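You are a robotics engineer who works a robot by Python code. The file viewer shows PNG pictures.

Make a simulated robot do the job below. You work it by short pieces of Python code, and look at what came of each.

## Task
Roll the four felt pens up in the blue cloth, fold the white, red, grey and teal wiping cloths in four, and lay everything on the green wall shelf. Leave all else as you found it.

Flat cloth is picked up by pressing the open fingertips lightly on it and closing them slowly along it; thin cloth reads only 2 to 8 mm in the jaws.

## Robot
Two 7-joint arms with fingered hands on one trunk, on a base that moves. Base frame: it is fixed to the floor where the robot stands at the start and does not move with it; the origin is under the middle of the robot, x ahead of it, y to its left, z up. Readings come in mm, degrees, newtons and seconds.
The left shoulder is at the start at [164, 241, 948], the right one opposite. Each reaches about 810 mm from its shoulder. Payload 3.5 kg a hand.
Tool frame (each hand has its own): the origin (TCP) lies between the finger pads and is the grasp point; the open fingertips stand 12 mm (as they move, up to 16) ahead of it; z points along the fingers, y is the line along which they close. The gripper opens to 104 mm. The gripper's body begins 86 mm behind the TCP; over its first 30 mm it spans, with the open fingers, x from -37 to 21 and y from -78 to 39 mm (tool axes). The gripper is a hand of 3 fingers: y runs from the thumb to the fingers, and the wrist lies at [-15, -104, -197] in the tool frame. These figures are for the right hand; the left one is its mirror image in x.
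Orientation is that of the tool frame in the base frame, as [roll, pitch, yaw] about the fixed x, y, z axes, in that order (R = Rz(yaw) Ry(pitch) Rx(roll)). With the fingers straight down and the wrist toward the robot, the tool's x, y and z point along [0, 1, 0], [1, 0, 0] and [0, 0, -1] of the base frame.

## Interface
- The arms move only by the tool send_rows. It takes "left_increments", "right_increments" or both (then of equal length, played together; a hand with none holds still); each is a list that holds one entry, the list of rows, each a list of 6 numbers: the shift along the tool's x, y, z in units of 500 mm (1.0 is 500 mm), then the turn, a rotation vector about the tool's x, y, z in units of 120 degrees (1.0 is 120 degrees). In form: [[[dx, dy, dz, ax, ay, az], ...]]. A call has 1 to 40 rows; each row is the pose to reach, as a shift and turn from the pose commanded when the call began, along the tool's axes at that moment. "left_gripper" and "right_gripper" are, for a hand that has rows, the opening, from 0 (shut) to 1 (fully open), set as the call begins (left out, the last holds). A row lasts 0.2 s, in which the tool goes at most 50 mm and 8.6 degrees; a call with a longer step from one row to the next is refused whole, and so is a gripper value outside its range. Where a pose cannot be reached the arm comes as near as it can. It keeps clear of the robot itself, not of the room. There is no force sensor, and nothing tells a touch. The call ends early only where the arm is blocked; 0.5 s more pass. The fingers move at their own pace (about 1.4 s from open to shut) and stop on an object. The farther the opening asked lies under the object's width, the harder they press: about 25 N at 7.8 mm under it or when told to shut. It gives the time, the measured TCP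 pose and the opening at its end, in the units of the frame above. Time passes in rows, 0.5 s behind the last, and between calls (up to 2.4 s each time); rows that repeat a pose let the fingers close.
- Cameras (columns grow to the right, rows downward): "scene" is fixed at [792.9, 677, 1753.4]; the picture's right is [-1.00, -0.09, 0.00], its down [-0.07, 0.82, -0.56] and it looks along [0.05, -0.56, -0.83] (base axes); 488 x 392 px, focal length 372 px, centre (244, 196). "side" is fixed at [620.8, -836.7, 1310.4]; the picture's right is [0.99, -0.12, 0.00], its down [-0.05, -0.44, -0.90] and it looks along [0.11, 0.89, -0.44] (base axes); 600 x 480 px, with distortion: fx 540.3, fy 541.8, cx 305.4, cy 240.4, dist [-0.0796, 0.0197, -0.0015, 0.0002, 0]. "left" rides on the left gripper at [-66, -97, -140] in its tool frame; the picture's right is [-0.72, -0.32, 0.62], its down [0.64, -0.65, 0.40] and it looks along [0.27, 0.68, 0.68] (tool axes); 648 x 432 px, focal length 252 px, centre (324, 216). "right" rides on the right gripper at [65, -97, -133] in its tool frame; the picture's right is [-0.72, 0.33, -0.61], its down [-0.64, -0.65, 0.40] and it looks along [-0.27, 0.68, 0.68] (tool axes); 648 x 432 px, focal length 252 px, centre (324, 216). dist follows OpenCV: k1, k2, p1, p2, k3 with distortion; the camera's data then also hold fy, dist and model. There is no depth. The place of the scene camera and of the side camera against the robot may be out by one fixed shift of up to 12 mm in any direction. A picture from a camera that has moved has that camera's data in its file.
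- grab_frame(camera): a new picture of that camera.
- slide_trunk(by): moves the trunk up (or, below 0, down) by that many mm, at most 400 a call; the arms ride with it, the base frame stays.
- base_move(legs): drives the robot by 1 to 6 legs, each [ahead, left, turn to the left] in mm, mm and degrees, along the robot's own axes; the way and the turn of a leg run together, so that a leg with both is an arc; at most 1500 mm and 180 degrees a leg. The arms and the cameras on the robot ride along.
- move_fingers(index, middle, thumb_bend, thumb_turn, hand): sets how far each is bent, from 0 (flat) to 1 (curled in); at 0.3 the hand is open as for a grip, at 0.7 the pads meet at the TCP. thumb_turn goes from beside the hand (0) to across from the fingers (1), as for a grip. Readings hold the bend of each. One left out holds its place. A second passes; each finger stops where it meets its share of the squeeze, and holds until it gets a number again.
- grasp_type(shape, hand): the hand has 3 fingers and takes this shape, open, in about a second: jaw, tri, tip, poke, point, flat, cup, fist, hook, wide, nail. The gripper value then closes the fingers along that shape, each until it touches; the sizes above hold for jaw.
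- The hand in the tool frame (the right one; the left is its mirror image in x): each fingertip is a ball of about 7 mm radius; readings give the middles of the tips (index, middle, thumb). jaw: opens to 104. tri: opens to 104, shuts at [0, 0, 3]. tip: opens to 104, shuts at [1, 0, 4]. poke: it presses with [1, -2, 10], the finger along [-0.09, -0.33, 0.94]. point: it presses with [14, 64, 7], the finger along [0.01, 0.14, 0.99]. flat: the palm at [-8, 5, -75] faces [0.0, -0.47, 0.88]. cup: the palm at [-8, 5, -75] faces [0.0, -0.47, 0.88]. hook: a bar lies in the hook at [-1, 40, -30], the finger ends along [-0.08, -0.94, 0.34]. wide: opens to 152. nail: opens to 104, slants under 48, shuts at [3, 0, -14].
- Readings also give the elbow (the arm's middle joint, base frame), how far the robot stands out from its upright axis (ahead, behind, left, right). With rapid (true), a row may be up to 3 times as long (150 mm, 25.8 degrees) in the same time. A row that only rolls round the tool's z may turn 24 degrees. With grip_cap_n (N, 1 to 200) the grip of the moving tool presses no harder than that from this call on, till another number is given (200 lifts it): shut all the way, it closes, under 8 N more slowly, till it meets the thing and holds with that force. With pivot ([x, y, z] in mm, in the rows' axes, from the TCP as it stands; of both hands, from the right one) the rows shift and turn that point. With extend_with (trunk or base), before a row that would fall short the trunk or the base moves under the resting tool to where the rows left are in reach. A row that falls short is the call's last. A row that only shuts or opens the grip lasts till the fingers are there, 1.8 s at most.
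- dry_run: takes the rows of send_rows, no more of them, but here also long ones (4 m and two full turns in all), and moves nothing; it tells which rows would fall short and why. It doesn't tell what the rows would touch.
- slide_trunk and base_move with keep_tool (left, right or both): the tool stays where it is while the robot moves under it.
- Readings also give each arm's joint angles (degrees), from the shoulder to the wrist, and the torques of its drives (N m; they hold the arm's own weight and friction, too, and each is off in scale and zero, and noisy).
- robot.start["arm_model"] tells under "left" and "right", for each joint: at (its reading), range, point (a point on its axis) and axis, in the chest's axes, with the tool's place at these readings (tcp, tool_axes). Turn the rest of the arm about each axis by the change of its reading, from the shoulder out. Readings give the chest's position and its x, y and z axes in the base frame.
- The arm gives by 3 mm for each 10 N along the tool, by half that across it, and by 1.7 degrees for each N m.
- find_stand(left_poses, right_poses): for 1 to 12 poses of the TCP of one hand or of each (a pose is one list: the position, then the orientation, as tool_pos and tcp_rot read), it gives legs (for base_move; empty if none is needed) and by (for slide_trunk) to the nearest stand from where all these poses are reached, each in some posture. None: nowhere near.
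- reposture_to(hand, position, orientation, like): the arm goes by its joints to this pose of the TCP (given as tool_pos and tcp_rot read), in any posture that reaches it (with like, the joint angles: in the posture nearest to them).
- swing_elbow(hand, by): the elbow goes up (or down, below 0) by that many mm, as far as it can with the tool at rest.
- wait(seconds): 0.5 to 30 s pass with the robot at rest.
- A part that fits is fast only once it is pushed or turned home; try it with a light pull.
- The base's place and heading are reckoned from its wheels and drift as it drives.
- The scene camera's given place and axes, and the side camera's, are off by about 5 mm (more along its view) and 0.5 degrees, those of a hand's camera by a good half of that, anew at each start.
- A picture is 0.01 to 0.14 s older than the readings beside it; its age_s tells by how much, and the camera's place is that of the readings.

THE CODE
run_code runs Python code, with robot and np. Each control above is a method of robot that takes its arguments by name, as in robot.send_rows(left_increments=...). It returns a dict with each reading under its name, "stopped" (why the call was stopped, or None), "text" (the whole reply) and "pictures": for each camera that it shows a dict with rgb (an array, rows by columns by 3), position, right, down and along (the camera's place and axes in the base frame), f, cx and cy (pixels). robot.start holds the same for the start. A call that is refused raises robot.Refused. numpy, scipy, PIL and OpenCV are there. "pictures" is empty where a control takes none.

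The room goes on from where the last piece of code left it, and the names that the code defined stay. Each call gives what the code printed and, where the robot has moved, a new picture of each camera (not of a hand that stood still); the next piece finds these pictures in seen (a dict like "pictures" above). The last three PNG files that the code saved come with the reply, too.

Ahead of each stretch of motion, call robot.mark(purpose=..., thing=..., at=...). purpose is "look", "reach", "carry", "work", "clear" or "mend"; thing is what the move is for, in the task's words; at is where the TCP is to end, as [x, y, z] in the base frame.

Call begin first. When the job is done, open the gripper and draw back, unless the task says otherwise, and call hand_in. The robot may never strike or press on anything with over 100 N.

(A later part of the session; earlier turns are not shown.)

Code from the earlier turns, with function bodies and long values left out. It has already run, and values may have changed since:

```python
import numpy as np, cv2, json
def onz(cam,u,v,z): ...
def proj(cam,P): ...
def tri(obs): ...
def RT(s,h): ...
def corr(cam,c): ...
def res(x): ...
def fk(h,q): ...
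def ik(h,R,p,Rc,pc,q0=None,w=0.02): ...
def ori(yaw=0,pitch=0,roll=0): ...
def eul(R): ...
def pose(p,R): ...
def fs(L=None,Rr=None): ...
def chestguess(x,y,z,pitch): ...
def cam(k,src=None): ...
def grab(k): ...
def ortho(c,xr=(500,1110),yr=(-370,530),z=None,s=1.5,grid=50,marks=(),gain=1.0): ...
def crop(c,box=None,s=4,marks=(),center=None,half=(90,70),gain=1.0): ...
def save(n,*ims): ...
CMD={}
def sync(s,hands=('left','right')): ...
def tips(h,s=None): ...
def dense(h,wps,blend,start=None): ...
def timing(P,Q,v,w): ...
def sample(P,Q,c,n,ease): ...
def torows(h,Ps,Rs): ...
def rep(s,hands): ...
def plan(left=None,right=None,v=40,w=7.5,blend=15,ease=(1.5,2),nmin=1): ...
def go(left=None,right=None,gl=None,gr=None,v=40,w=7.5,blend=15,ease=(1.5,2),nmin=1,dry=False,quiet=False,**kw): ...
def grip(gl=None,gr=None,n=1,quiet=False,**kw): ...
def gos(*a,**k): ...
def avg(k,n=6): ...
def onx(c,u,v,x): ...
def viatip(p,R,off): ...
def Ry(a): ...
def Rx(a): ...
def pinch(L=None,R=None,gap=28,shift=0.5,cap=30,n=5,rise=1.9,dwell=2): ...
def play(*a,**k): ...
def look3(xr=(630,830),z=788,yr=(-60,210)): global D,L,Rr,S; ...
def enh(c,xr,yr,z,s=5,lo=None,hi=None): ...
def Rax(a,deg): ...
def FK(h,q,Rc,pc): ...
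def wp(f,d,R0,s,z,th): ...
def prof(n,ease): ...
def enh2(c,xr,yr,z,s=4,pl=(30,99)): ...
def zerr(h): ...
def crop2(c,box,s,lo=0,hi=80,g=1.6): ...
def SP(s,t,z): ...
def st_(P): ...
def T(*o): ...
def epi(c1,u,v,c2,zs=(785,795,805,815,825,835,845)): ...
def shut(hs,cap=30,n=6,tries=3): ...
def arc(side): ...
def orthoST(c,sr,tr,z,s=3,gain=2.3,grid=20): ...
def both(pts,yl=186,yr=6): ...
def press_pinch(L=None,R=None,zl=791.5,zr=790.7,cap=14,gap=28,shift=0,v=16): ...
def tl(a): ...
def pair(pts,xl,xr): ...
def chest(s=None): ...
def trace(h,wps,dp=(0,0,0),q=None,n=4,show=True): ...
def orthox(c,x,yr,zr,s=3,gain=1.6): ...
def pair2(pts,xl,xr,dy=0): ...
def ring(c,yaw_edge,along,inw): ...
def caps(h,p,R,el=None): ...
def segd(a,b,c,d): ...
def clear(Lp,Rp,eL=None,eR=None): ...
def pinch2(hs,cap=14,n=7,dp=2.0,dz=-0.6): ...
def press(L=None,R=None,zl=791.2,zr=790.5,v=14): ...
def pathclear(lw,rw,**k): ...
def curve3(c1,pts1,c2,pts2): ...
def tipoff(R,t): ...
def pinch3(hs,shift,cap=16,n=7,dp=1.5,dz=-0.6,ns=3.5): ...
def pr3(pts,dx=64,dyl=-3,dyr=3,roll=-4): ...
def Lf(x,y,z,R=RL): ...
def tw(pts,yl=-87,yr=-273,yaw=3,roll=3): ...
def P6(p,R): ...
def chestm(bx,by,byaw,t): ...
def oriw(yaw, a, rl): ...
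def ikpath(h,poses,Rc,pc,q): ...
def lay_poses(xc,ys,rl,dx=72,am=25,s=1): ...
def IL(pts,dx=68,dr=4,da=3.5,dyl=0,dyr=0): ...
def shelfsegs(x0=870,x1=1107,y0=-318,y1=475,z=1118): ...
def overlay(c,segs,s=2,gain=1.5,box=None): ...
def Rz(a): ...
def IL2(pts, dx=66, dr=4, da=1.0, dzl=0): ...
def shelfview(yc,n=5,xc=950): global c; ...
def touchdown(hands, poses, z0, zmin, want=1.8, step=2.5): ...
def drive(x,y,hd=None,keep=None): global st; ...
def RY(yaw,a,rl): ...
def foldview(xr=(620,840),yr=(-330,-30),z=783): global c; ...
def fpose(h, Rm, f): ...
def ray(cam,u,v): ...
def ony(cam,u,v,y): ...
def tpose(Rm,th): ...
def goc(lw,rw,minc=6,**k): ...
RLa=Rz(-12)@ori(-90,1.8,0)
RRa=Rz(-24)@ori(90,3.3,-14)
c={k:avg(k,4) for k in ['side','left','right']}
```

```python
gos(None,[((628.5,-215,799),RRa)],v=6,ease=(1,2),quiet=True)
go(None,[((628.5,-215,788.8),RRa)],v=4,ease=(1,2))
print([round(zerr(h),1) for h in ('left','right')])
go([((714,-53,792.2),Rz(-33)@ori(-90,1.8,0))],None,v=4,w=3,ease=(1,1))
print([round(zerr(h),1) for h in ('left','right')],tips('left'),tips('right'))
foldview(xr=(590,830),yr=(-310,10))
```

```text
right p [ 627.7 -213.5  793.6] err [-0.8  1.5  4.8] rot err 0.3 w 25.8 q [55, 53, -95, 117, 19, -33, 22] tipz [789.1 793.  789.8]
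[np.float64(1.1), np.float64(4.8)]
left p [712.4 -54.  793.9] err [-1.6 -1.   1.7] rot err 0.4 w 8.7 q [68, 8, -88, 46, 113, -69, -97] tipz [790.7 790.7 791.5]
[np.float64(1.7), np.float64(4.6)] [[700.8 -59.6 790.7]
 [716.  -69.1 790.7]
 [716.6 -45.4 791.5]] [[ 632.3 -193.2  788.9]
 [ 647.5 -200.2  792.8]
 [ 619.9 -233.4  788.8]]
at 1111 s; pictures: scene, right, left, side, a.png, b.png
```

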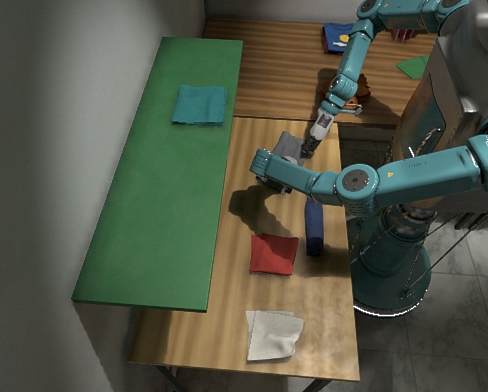

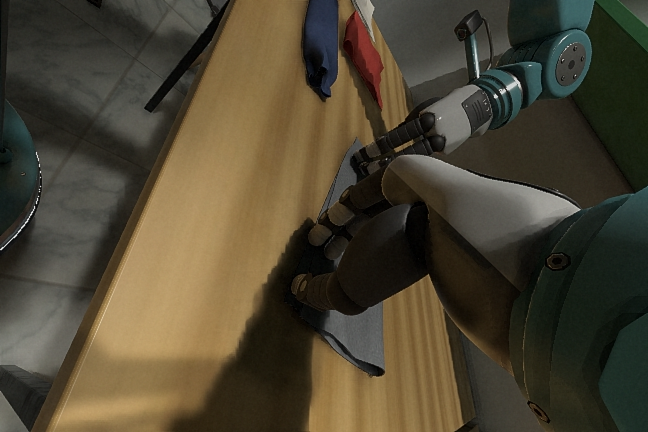

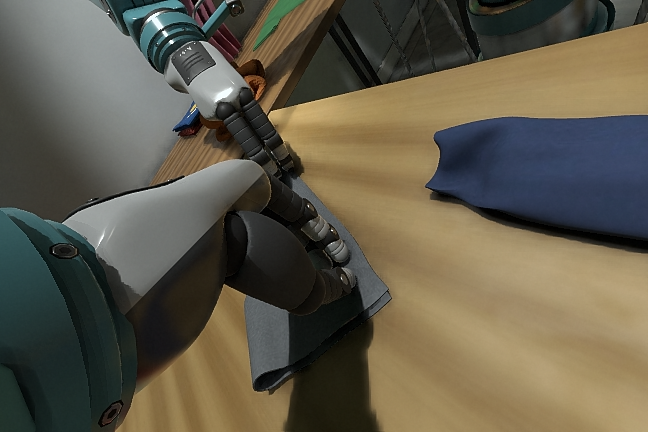

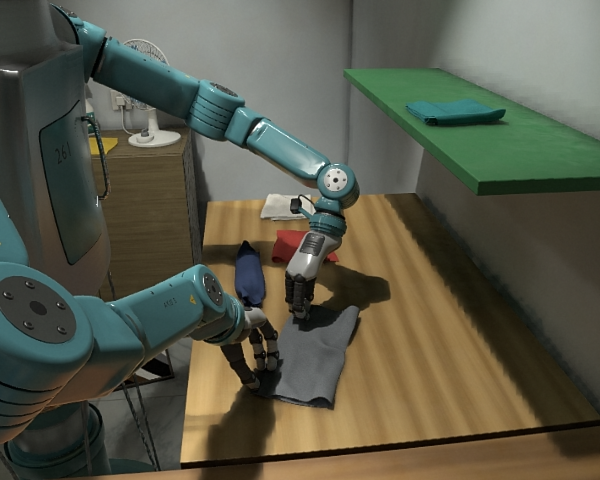

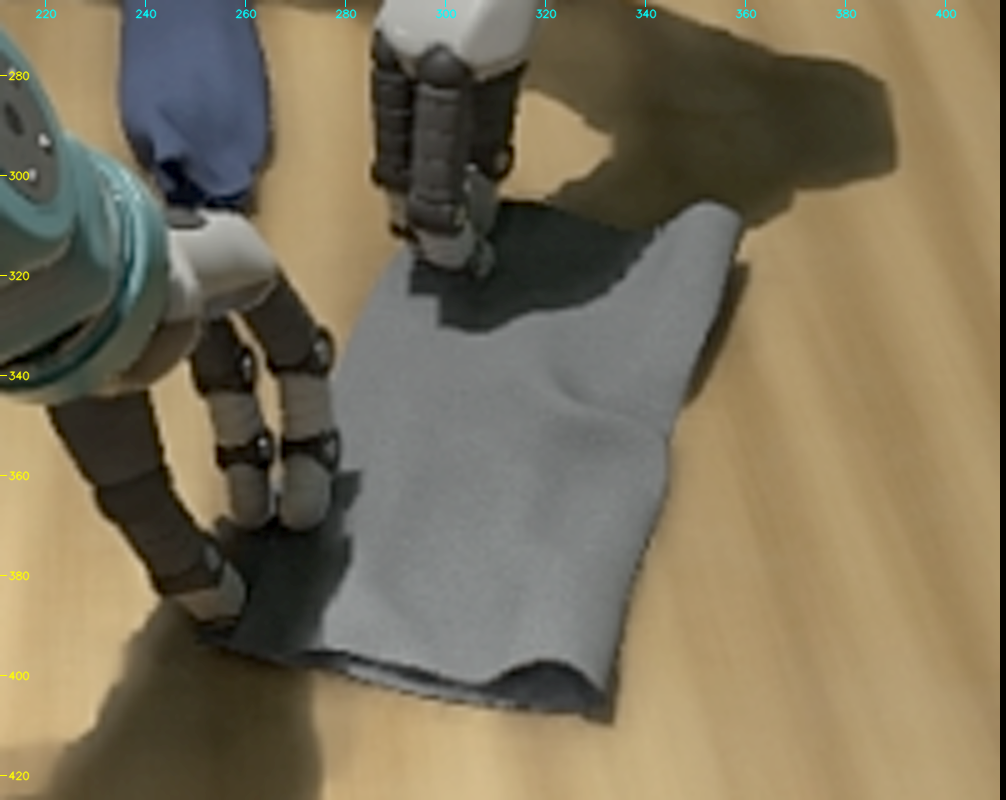

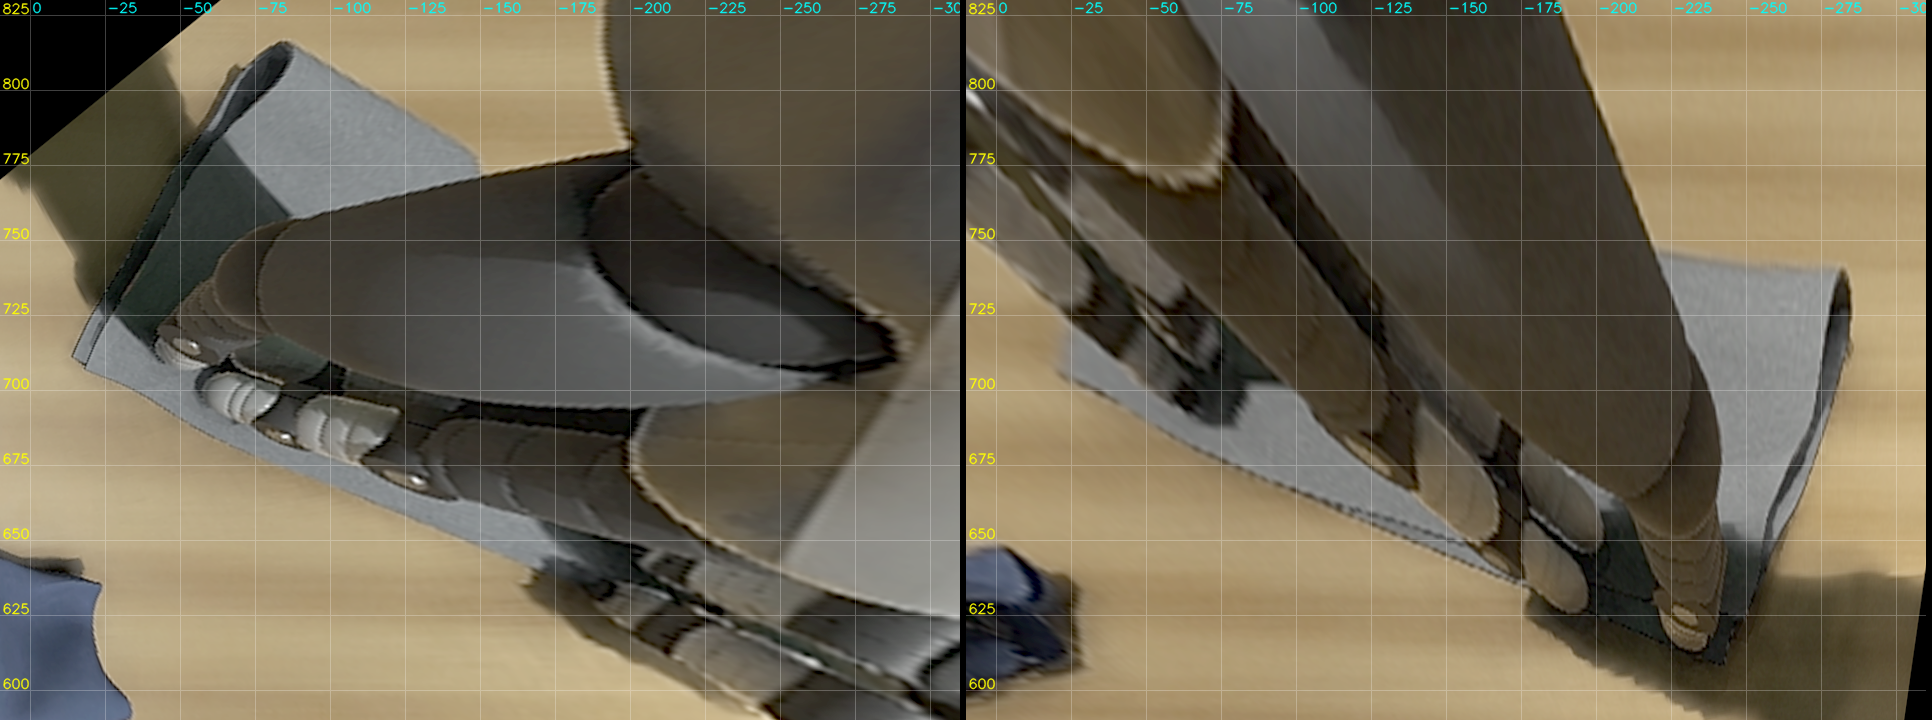

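```python
robot.mark(purpose='work',thing='grey wiping cloth',at=[644,-178,790])
RLa=Rz(-26)@ori(-90,1.2,0)
gos([((713,-55,799),CMD['left'][0]),((708,-64,800),RLa)],None,gl=27,v=4,w=4,blend=2,quiet=True)
go([((708,-64,789.8),RLa)],None,v=4,ease=(1,2))
RRb=Rz(-24)@ori(90,2,-5)
goc([((708,-64,789.8),RLa)],[((643,-182,789.6),RRb)],v=5,w=3,ease=(1,1),minc=-2)
print([round(zerr(h),1) for h in ('left','right')],tips('left'),tips('right'))
foldview(xr=(590,830),yr=(-310,10))
save('c',crop(c['right'],box=(240,110,420,330),s=4.2,gain=2.6),crop(c['left'],box=(230,120,420,400),s=3.3,gain=2.2))
```

```text
left p [707.4 -64.2 794. ] err [-0.6 -0.2  4.2] rot err 0.2 w 26.9 q [68, 12, -89, 54, 110, -62, -86] tipz [790.8 790.1 790.8]
clear (3, 'f2', 'f2', 8)
left p [707.8 -64.9 793.1] err [-0.2 -0.9  3.3] rot err 0.1 w 23.0 q [68, 11, -89, 54, 110, -62, -87] tipz [789.6 789.  791.1]
right p [ 642.7 -180.8  793.7] err [-0.3  1.2  4.1] rot err 0.1 w 23.8 q [65, 46, -101, 109, 40, -30, 16] tipz [789.5 790.7 788.7]
[np.float64(3.3), np.float64(4.1)] [[694.2 -78.1 789.6]
 [709.9 -86.2 789. ]
 [714.4 -51.9 791.1]] [[ 646.  -159.9  789.5]
 [ 661.7 -166.8  790.7]
 [ 633.7 -198.6  788.7]]
at 1116 s; pictures: scene, right, left, side, a.png, b.png, c.png
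```

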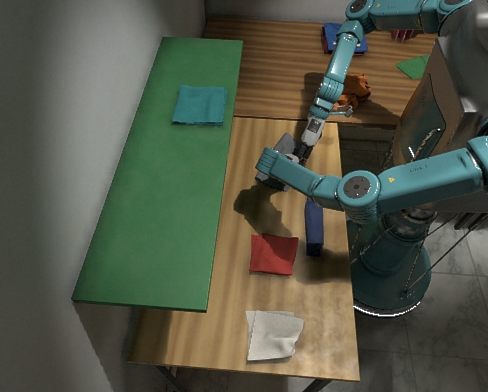

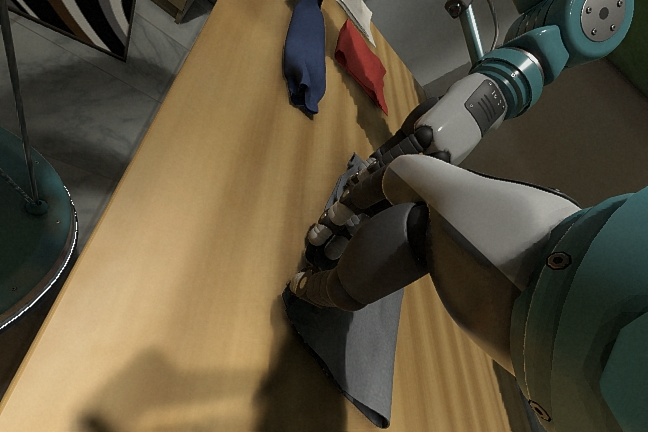

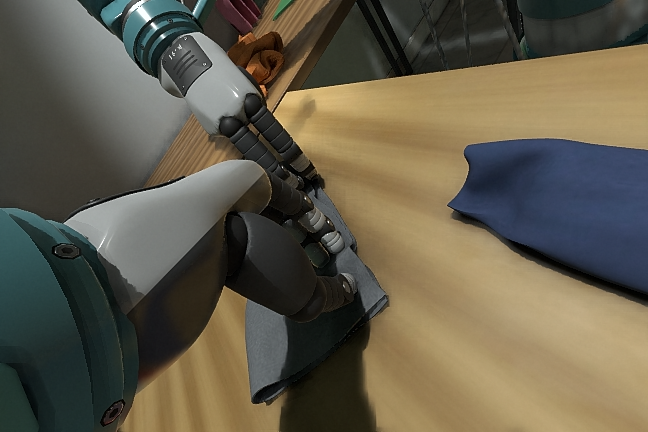

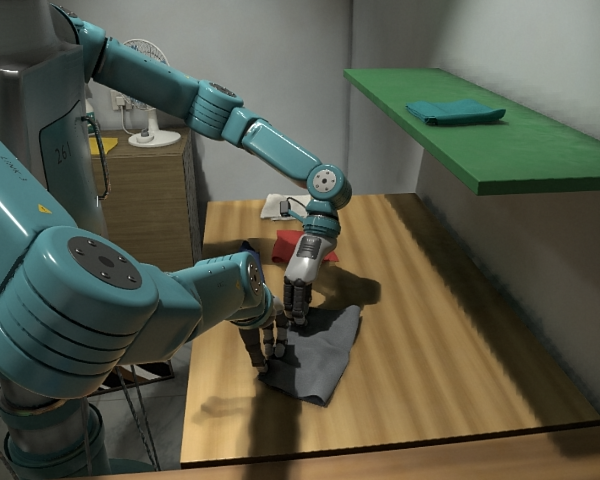

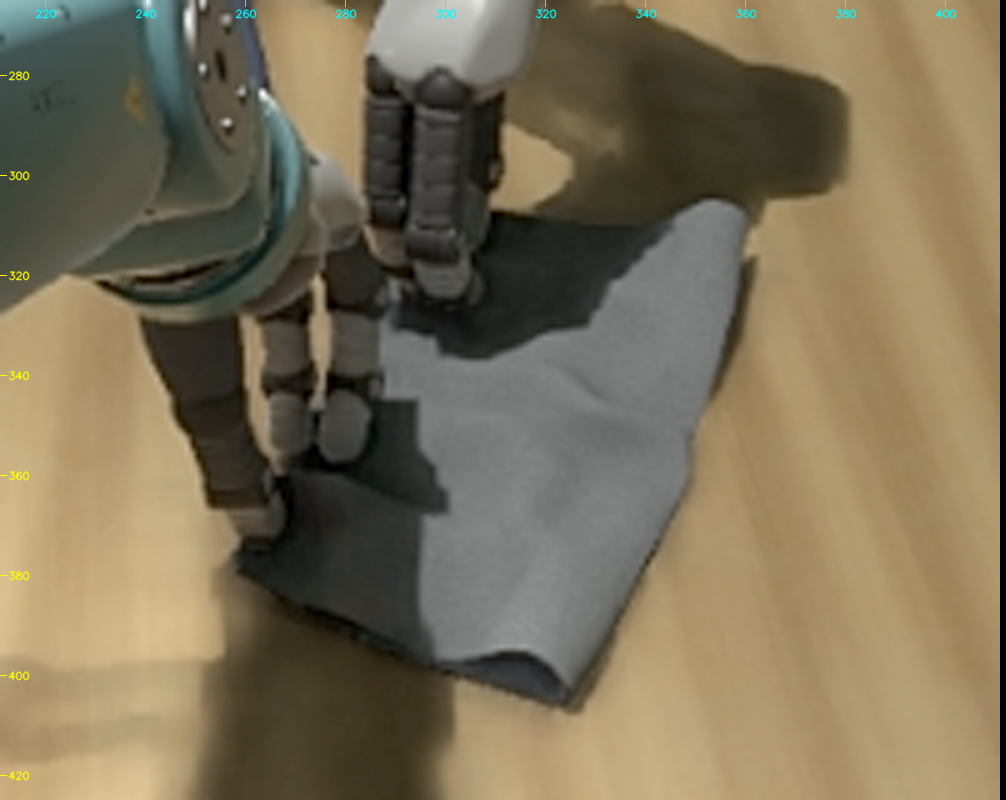

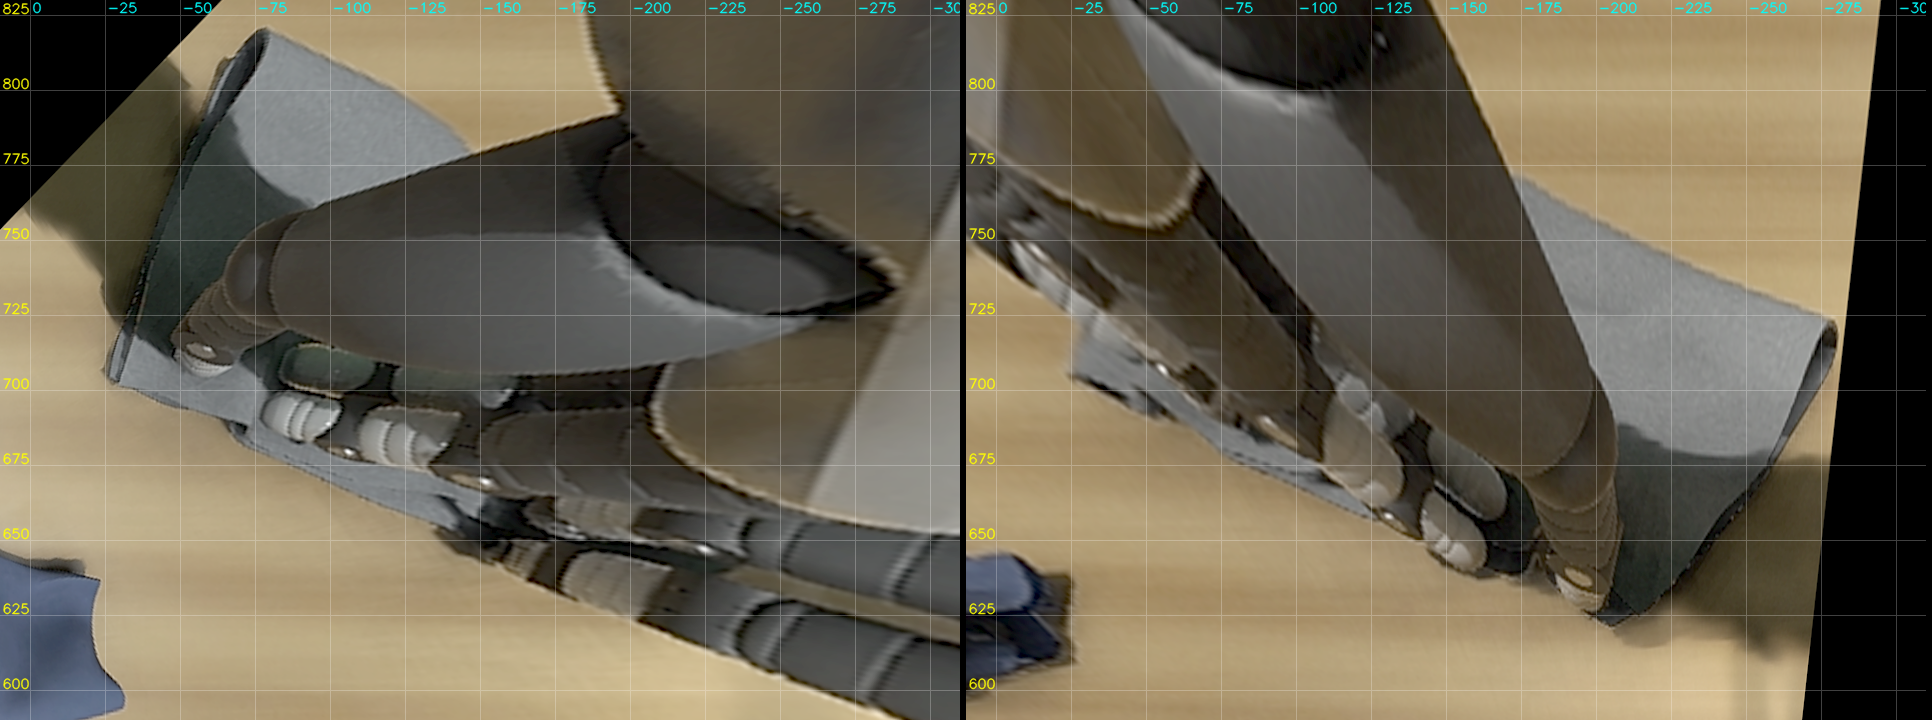

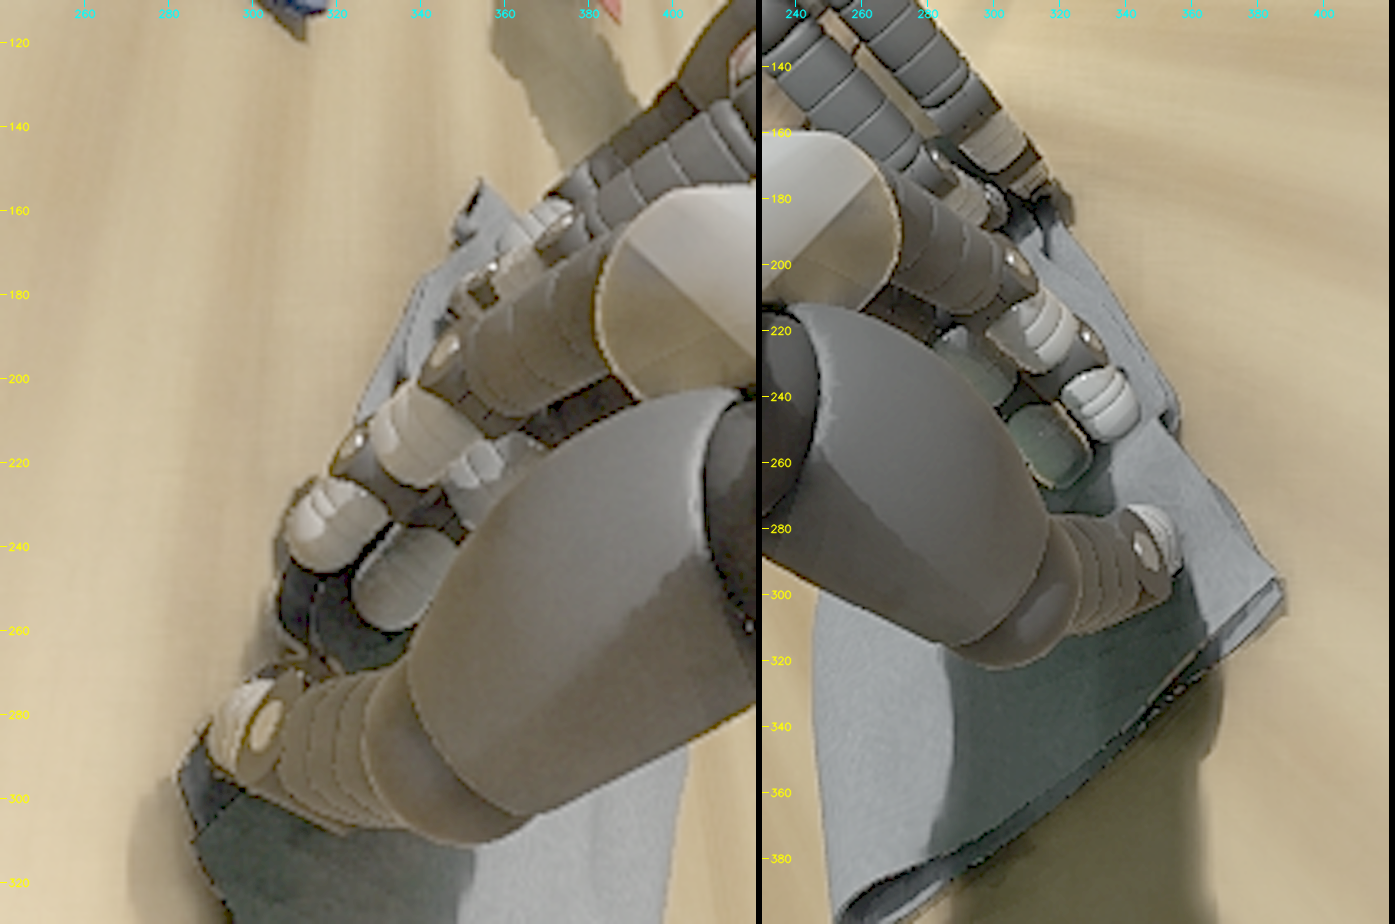

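```python
robot.mark(purpose='mend',thing='grey wiping cloth',at=[632,-216,790])
goc([((708,-64,790.5),Rz(-24)@ori(-90,1.2,0))],[((632,-216,790.2),Rz(-22)@ori(90,2,-6))],v=6,w=3,ease=(1,1),minc=-2)
print([round(zerr(h),1) for h in ('left','right')])
gos([((708,-64,806),CMD['left'][0]),((722,-75,826),CMD['left'][0])],[((632,-216,806),CMD['right'][0]),((630,-210,826),CMD['right'][0])],v=10,blend=6,quiet=True)
foldview(xr=(590,830),yr=(-310,10))
c['scene']=avg('scene',5)
save('c',ortho(c['scene'],(590,830),(-310,10),z=783,s=3,gain=1.6,grid=25),ortho(c['side'],(590,830),(-310,10),z=783,s=3,gain=1.6,grid=25))
print([(j['range']) for j in robot.start['arm_model']['left']['joints']] if 'joints' in robot.start['arm_model']['left'] else robot.start['arm_model']['left'].keys())
```

```text
clear (5, 'f2', 'f2', 0)
left p [707.7 -65.3 793.4] err [-0.3 -1.3  2.9] rot err 0.3 w 22.1 q [68, 12, -89, 56, 110, -61, -85] tipz [789.8 789.4 790.9]
right p [ 632.1 -214.   793. ] err [0.1 2.  2.8] rot err 0.3 w 28.0 q [67, 52, -105, 112, 41, -25, 12] tipz [788.8 790.3 789.2]
[np.float64(2.9), np.float64(2.8)]
dict_keys(['at', 'range', 'point', 'axis', 'slides', 'tcp', 'tool_axes'])
at 1120 s; pictures: scene, right, left, side, a.png, b.png, c.png
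```

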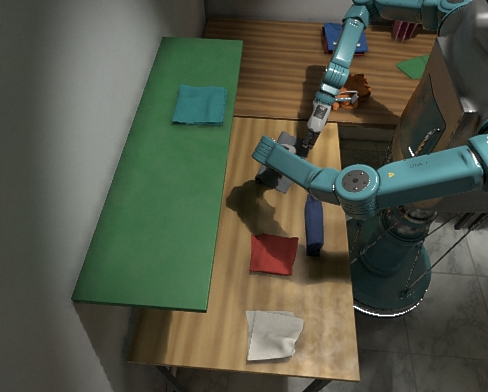

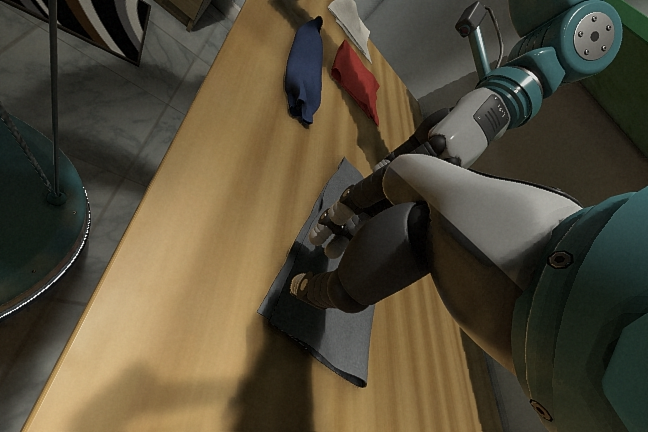

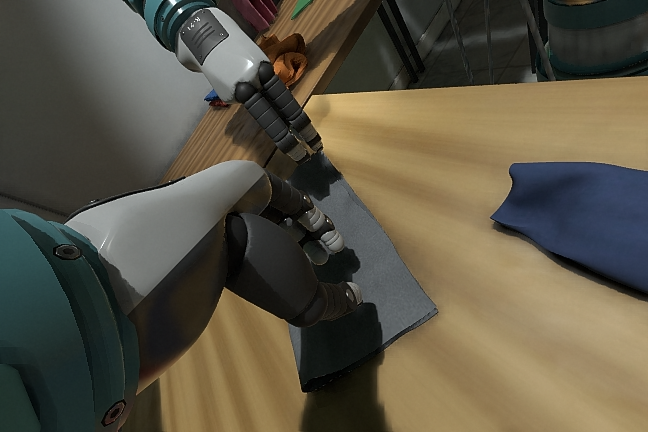

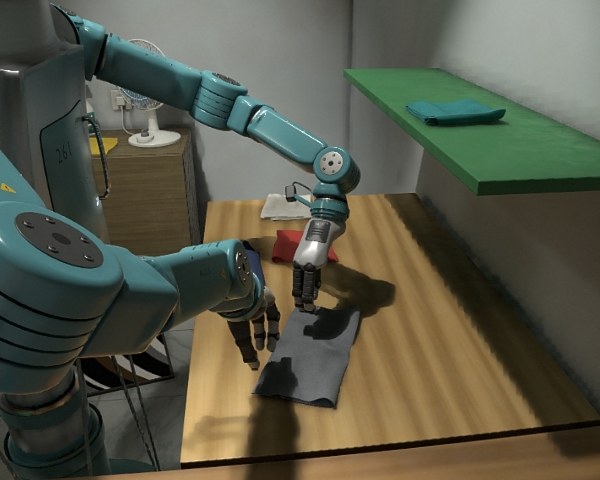

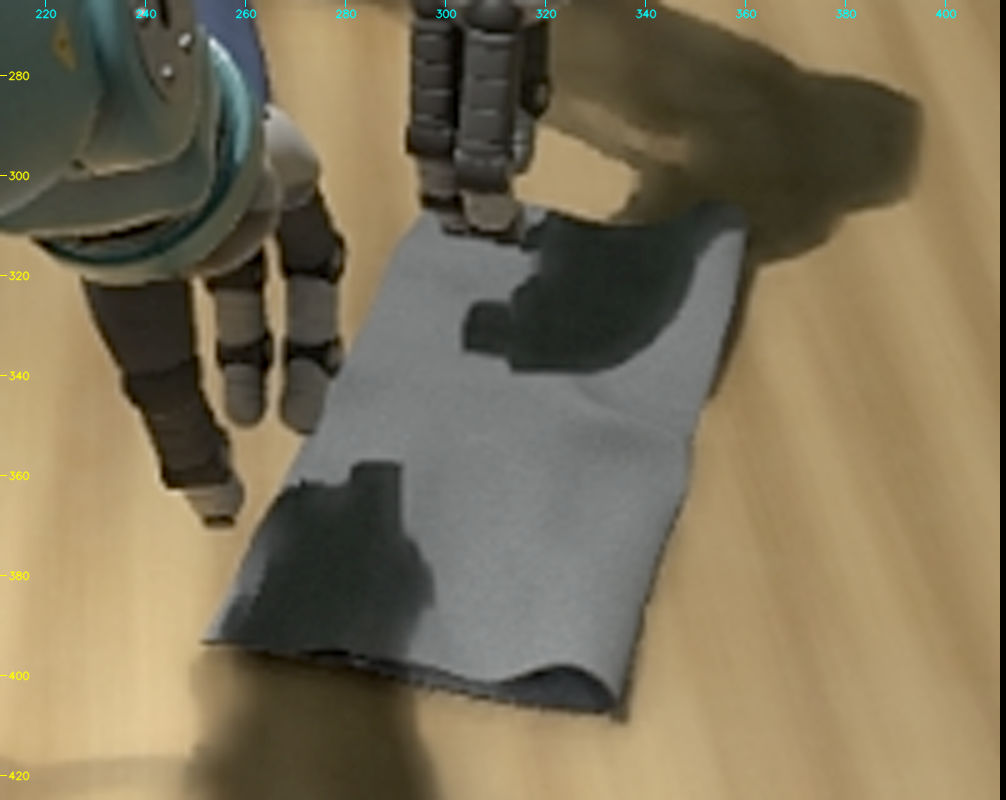

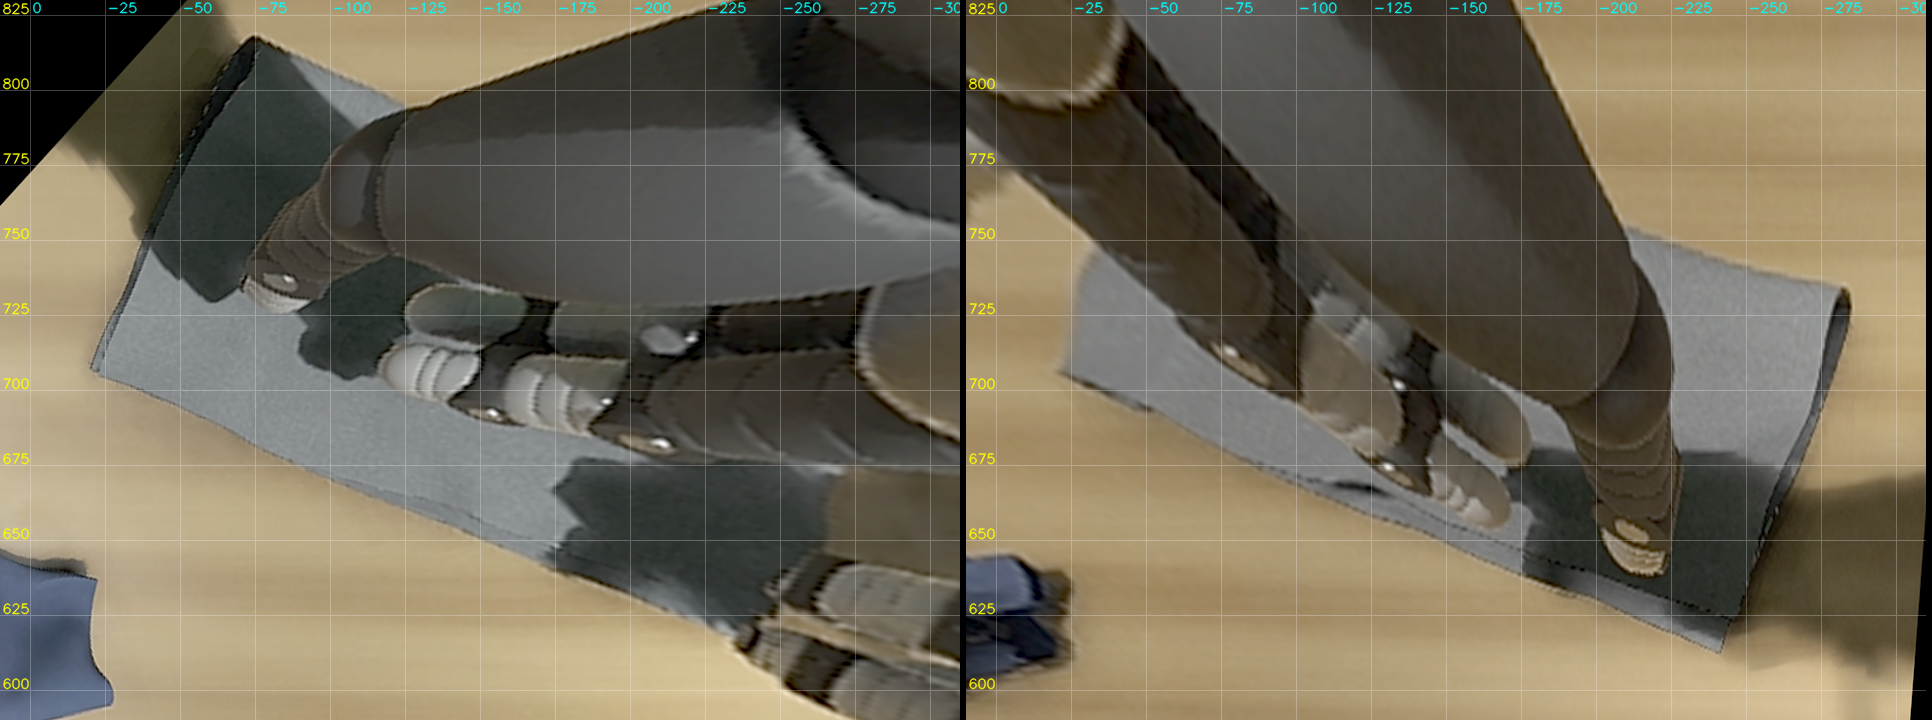

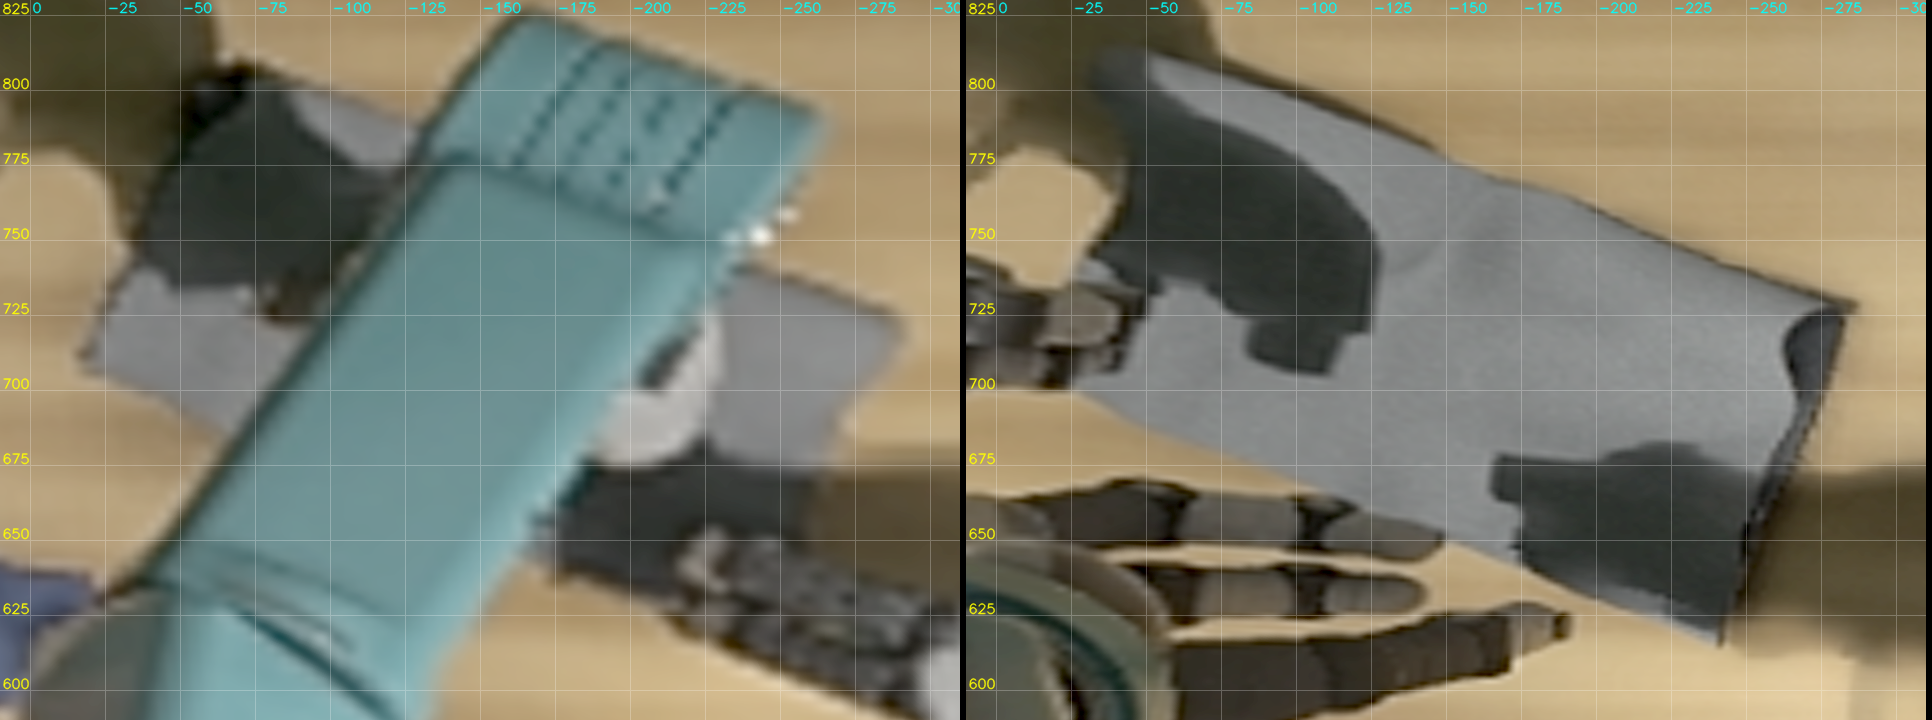

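```python
robot.mark(purpose='reach',thing='grey wiping cloth',at=[746,-166,791.3])
ps=-22;u_=Rz(ps)@np.array([1,0,0.]);M=np.array([659,-131,0.]);F_=np.array([769,-175.5,0.])
pn=M+25*u_;pf=F_-25*u_;print(pn,pf)
RL=Rz(ps)@ori(-90,1,0);RR=Rz(ps)@ori(90,1,-4)
lw=[((765,-105,828),RL),((pf[0]+5,pf[1]+5,826),RL),((pf[0],pf[1],815),RL)]
rw=[((645,-190,828),RR),((pn[0]-8,pn[1]-3,826),RR),((pn[0],pn[1],815),RR)]
goc(lw,rw,gl=50,gr=50,v=14,w=6,blend=10)
hs=press((pf[:2],RL),(pn[:2],RR),zl=791.2,zr=790.6)
print(tips('left'),tips('right'))
c={k:avg(k,4) for k in ['side','left','right']}
save('b',ortho(c['left'],(590,830),(-310,10),z=783,s=2.8,gain=1.9,grid=25),ortho(c['right'],(590,830),(-310,10),z=783,s=2.8,gain=2.2,grid=25))
```

```text
[ 682.2 -140.4    0. ] [ 745.8 -166.1    0. ]
clear (20, 'back', 'back', 9)
dry 10 left hand would fall short: row 7, 8, 9, 10 (row 7: the arm is stretched; short by 13.0 mm and 0.0 degrees; the last pose is in reach with the trunk moved by -100.0 mm; with extend_with the robot looks for a place from which the rows are in reach)
left fingertips at the last pose, as now bent (base frame): [[732.0, -183.0, 812.0], [748.0, -190.0, 812.0], [753.0, -147.0, 812.0]]
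right fingertips at the last pose, as now bent (base frame): [[684.0, -119.0, 811.0], [700.0, -126.0, 812.0], [674.0, -159.0, 812.0]]
Traceback (most recent call last):
  File "code452", line 7, in <module>
    goc(lw,rw,gl=50,gr=50,v=14,w=6,blend=10)
    ~~~^^^^^^^^^^^^^^^^^^^^^^^^^^^^^^^^^^^^^
  File "code437", line 5, in goc
    return gos(lw,rw,**k)
  File "code34", line 25, in gos
    if not go(*a,dry=True,**kk): raise RuntimeError('not in reach')
                                 ^^^^^^^^^^^^^^^^^^^^^^^^^^^^^^^^^^
RuntimeError: not in reach
at 1120 s; pictures: scene, side
```

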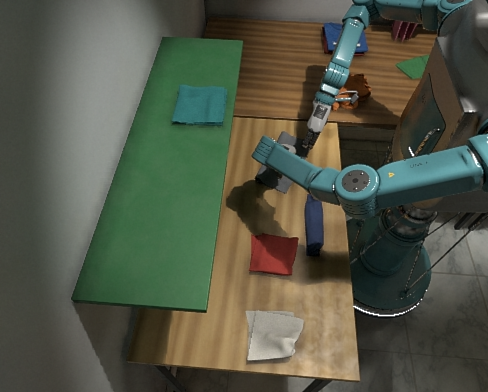

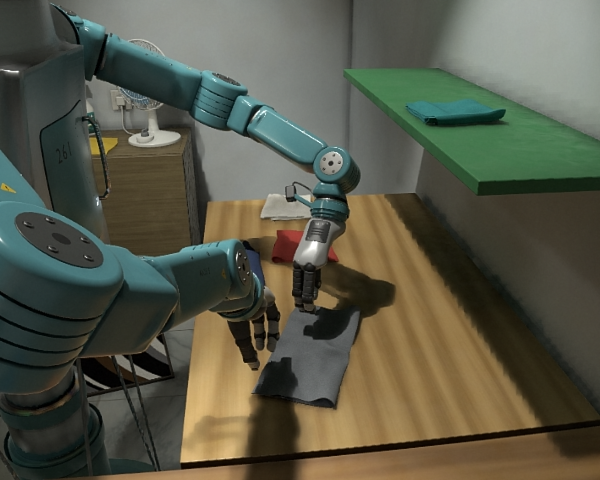

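```python
robot.mark(purpose='reach',thing='grey wiping cloth',at=[746,-166,815])
drive(290,-75,-4)
print(CMD['left'][1],CMD['right'][1])
c={k:avg(k,4) for k in ['side','left','right']}
save('b',ortho(c['left'],(590,830),(-310,10),z=783,s=2.8,gain=1.9,grid=25),ortho(c['right'],(590,830),(-310,10),z=783,s=2.8,gain=2.2,grid=25))
```

```text
base None [292.3, -75.1, -4.2] [766.0, -106.1, 825.5] [665.4, -234.6, 826.0]
[ 766.  -106.1  825.5] [ 665.4 -234.6  826. ]
at 1121 s; pictures: scene, right, left, side, b.png
```

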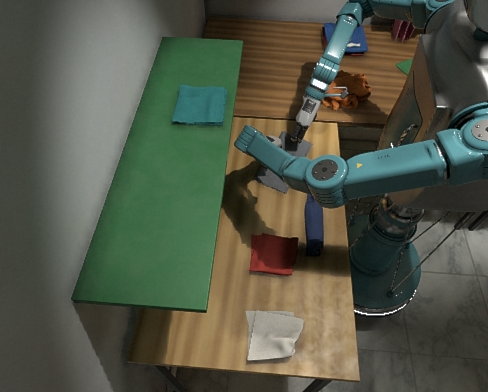

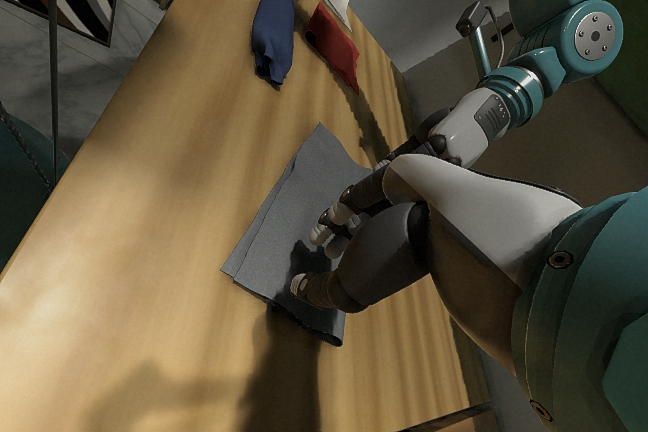

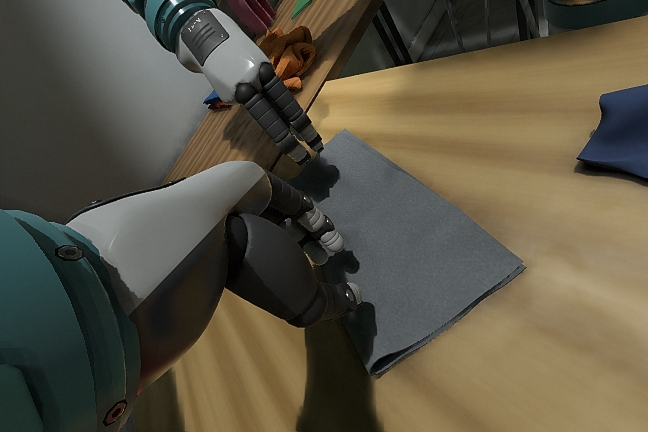

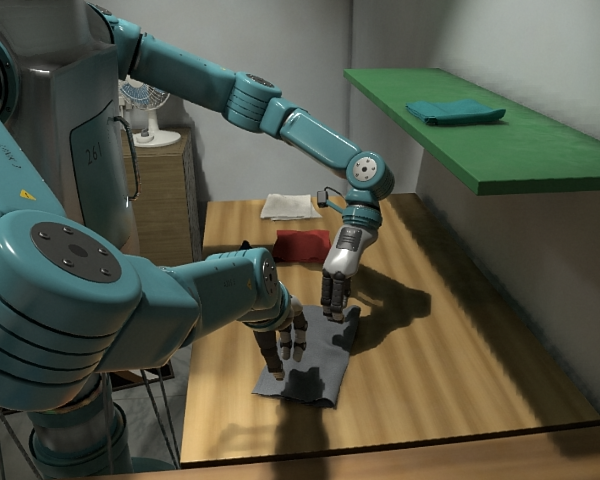

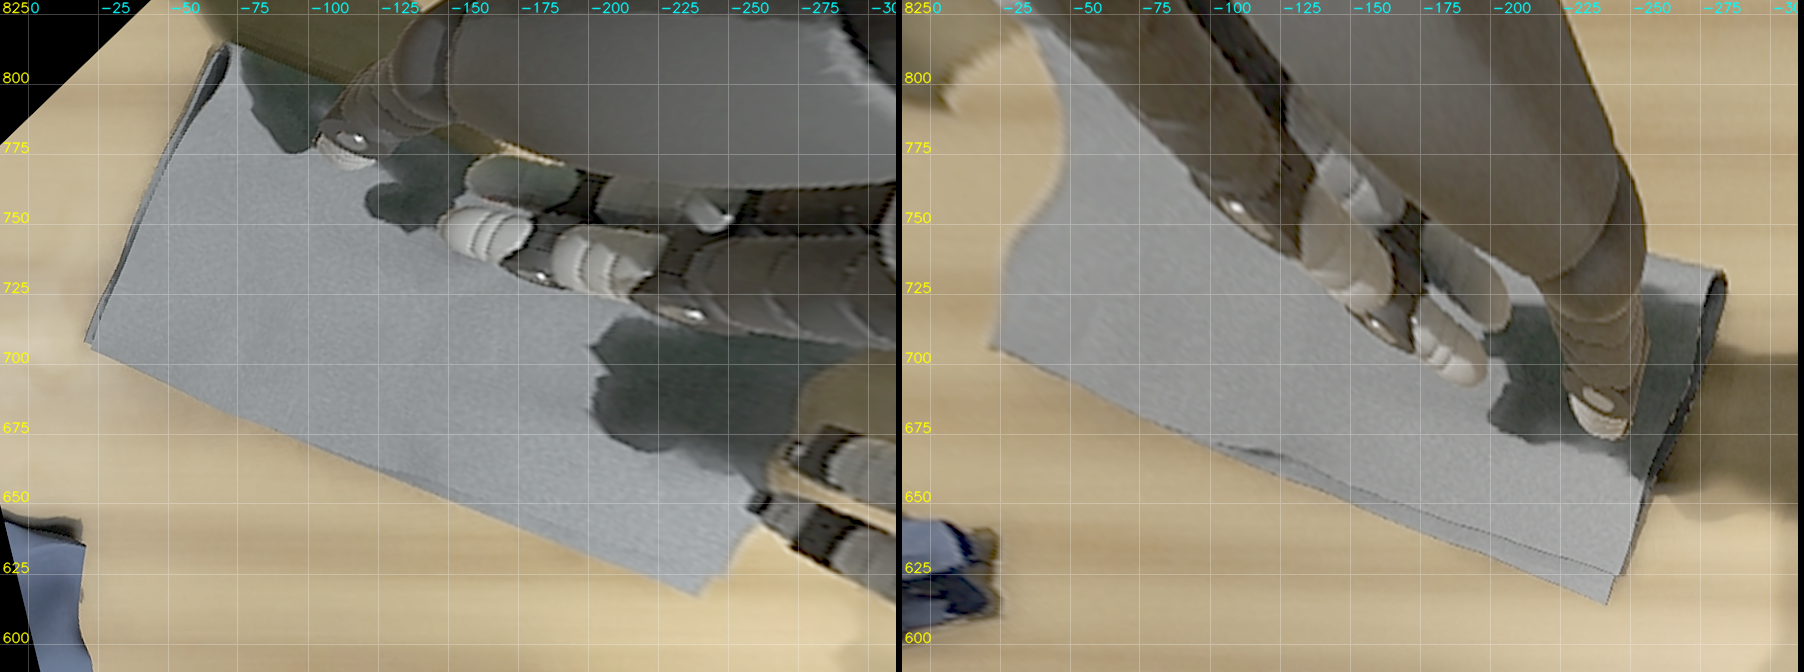

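```python
lw=[((pf[0]+6,pf[1]+8,826),RL),((pf[0],pf[1],815),RL)]
rw=[((pn[0]-12,pn[1]-12,826),RR),((pn[0],pn[1],815),RR)]
goc(lw,rw,gl=50,gr=50,v=14,w=6,blend=10)
hs=press((pf[:2],RL),(pn[:2],RR),zl=791.2,zr=790.6)
print(tips('left'),tips('right'))
c={k:avg(k,4) for k in ['side','left','right']}
save('b',ortho(c['left'],(590,830),(-310,10),z=783,s=2.8,gain=1.9,grid=25),ortho(c['right'],(590,830),(-310,10),z=783,s=2.8,gain=2.2,grid=25))
```

```text
clear (13, 'back', 'back', 3)
left p [ 745.4 -165.9  815.5] err [-0.4  0.2  0.5] rot err 0.3 w 48.7 q [70, 5, -90, 56, 107, -56, -71] tipz [812.9 811.9 811. ]
right p [ 681.9 -139.8  815.4] err [-0.3  0.6  0.4] rot err 0.2 w 48.2 q [69, 35, -102, 108, 46, -36, 15] tipz [811.6 812.6 811.9]
above [np.float64(0.2), np.float64(0.4)] [48.7, 48.2]
press [np.float64(2.3), np.float64(3.0)]
[[ 728.5 -193.1  790.8]
 [ 743.8 -199.7  789.8]
 [ 758.4 -135.5  789.1]] [[ 690.  -107.9  789.7]
 [ 704.2 -114.4  790.8]
 [ 669.8 -169.6  790.2]]
at 1125 s; pictures: scene, right, left, side, b.png
```

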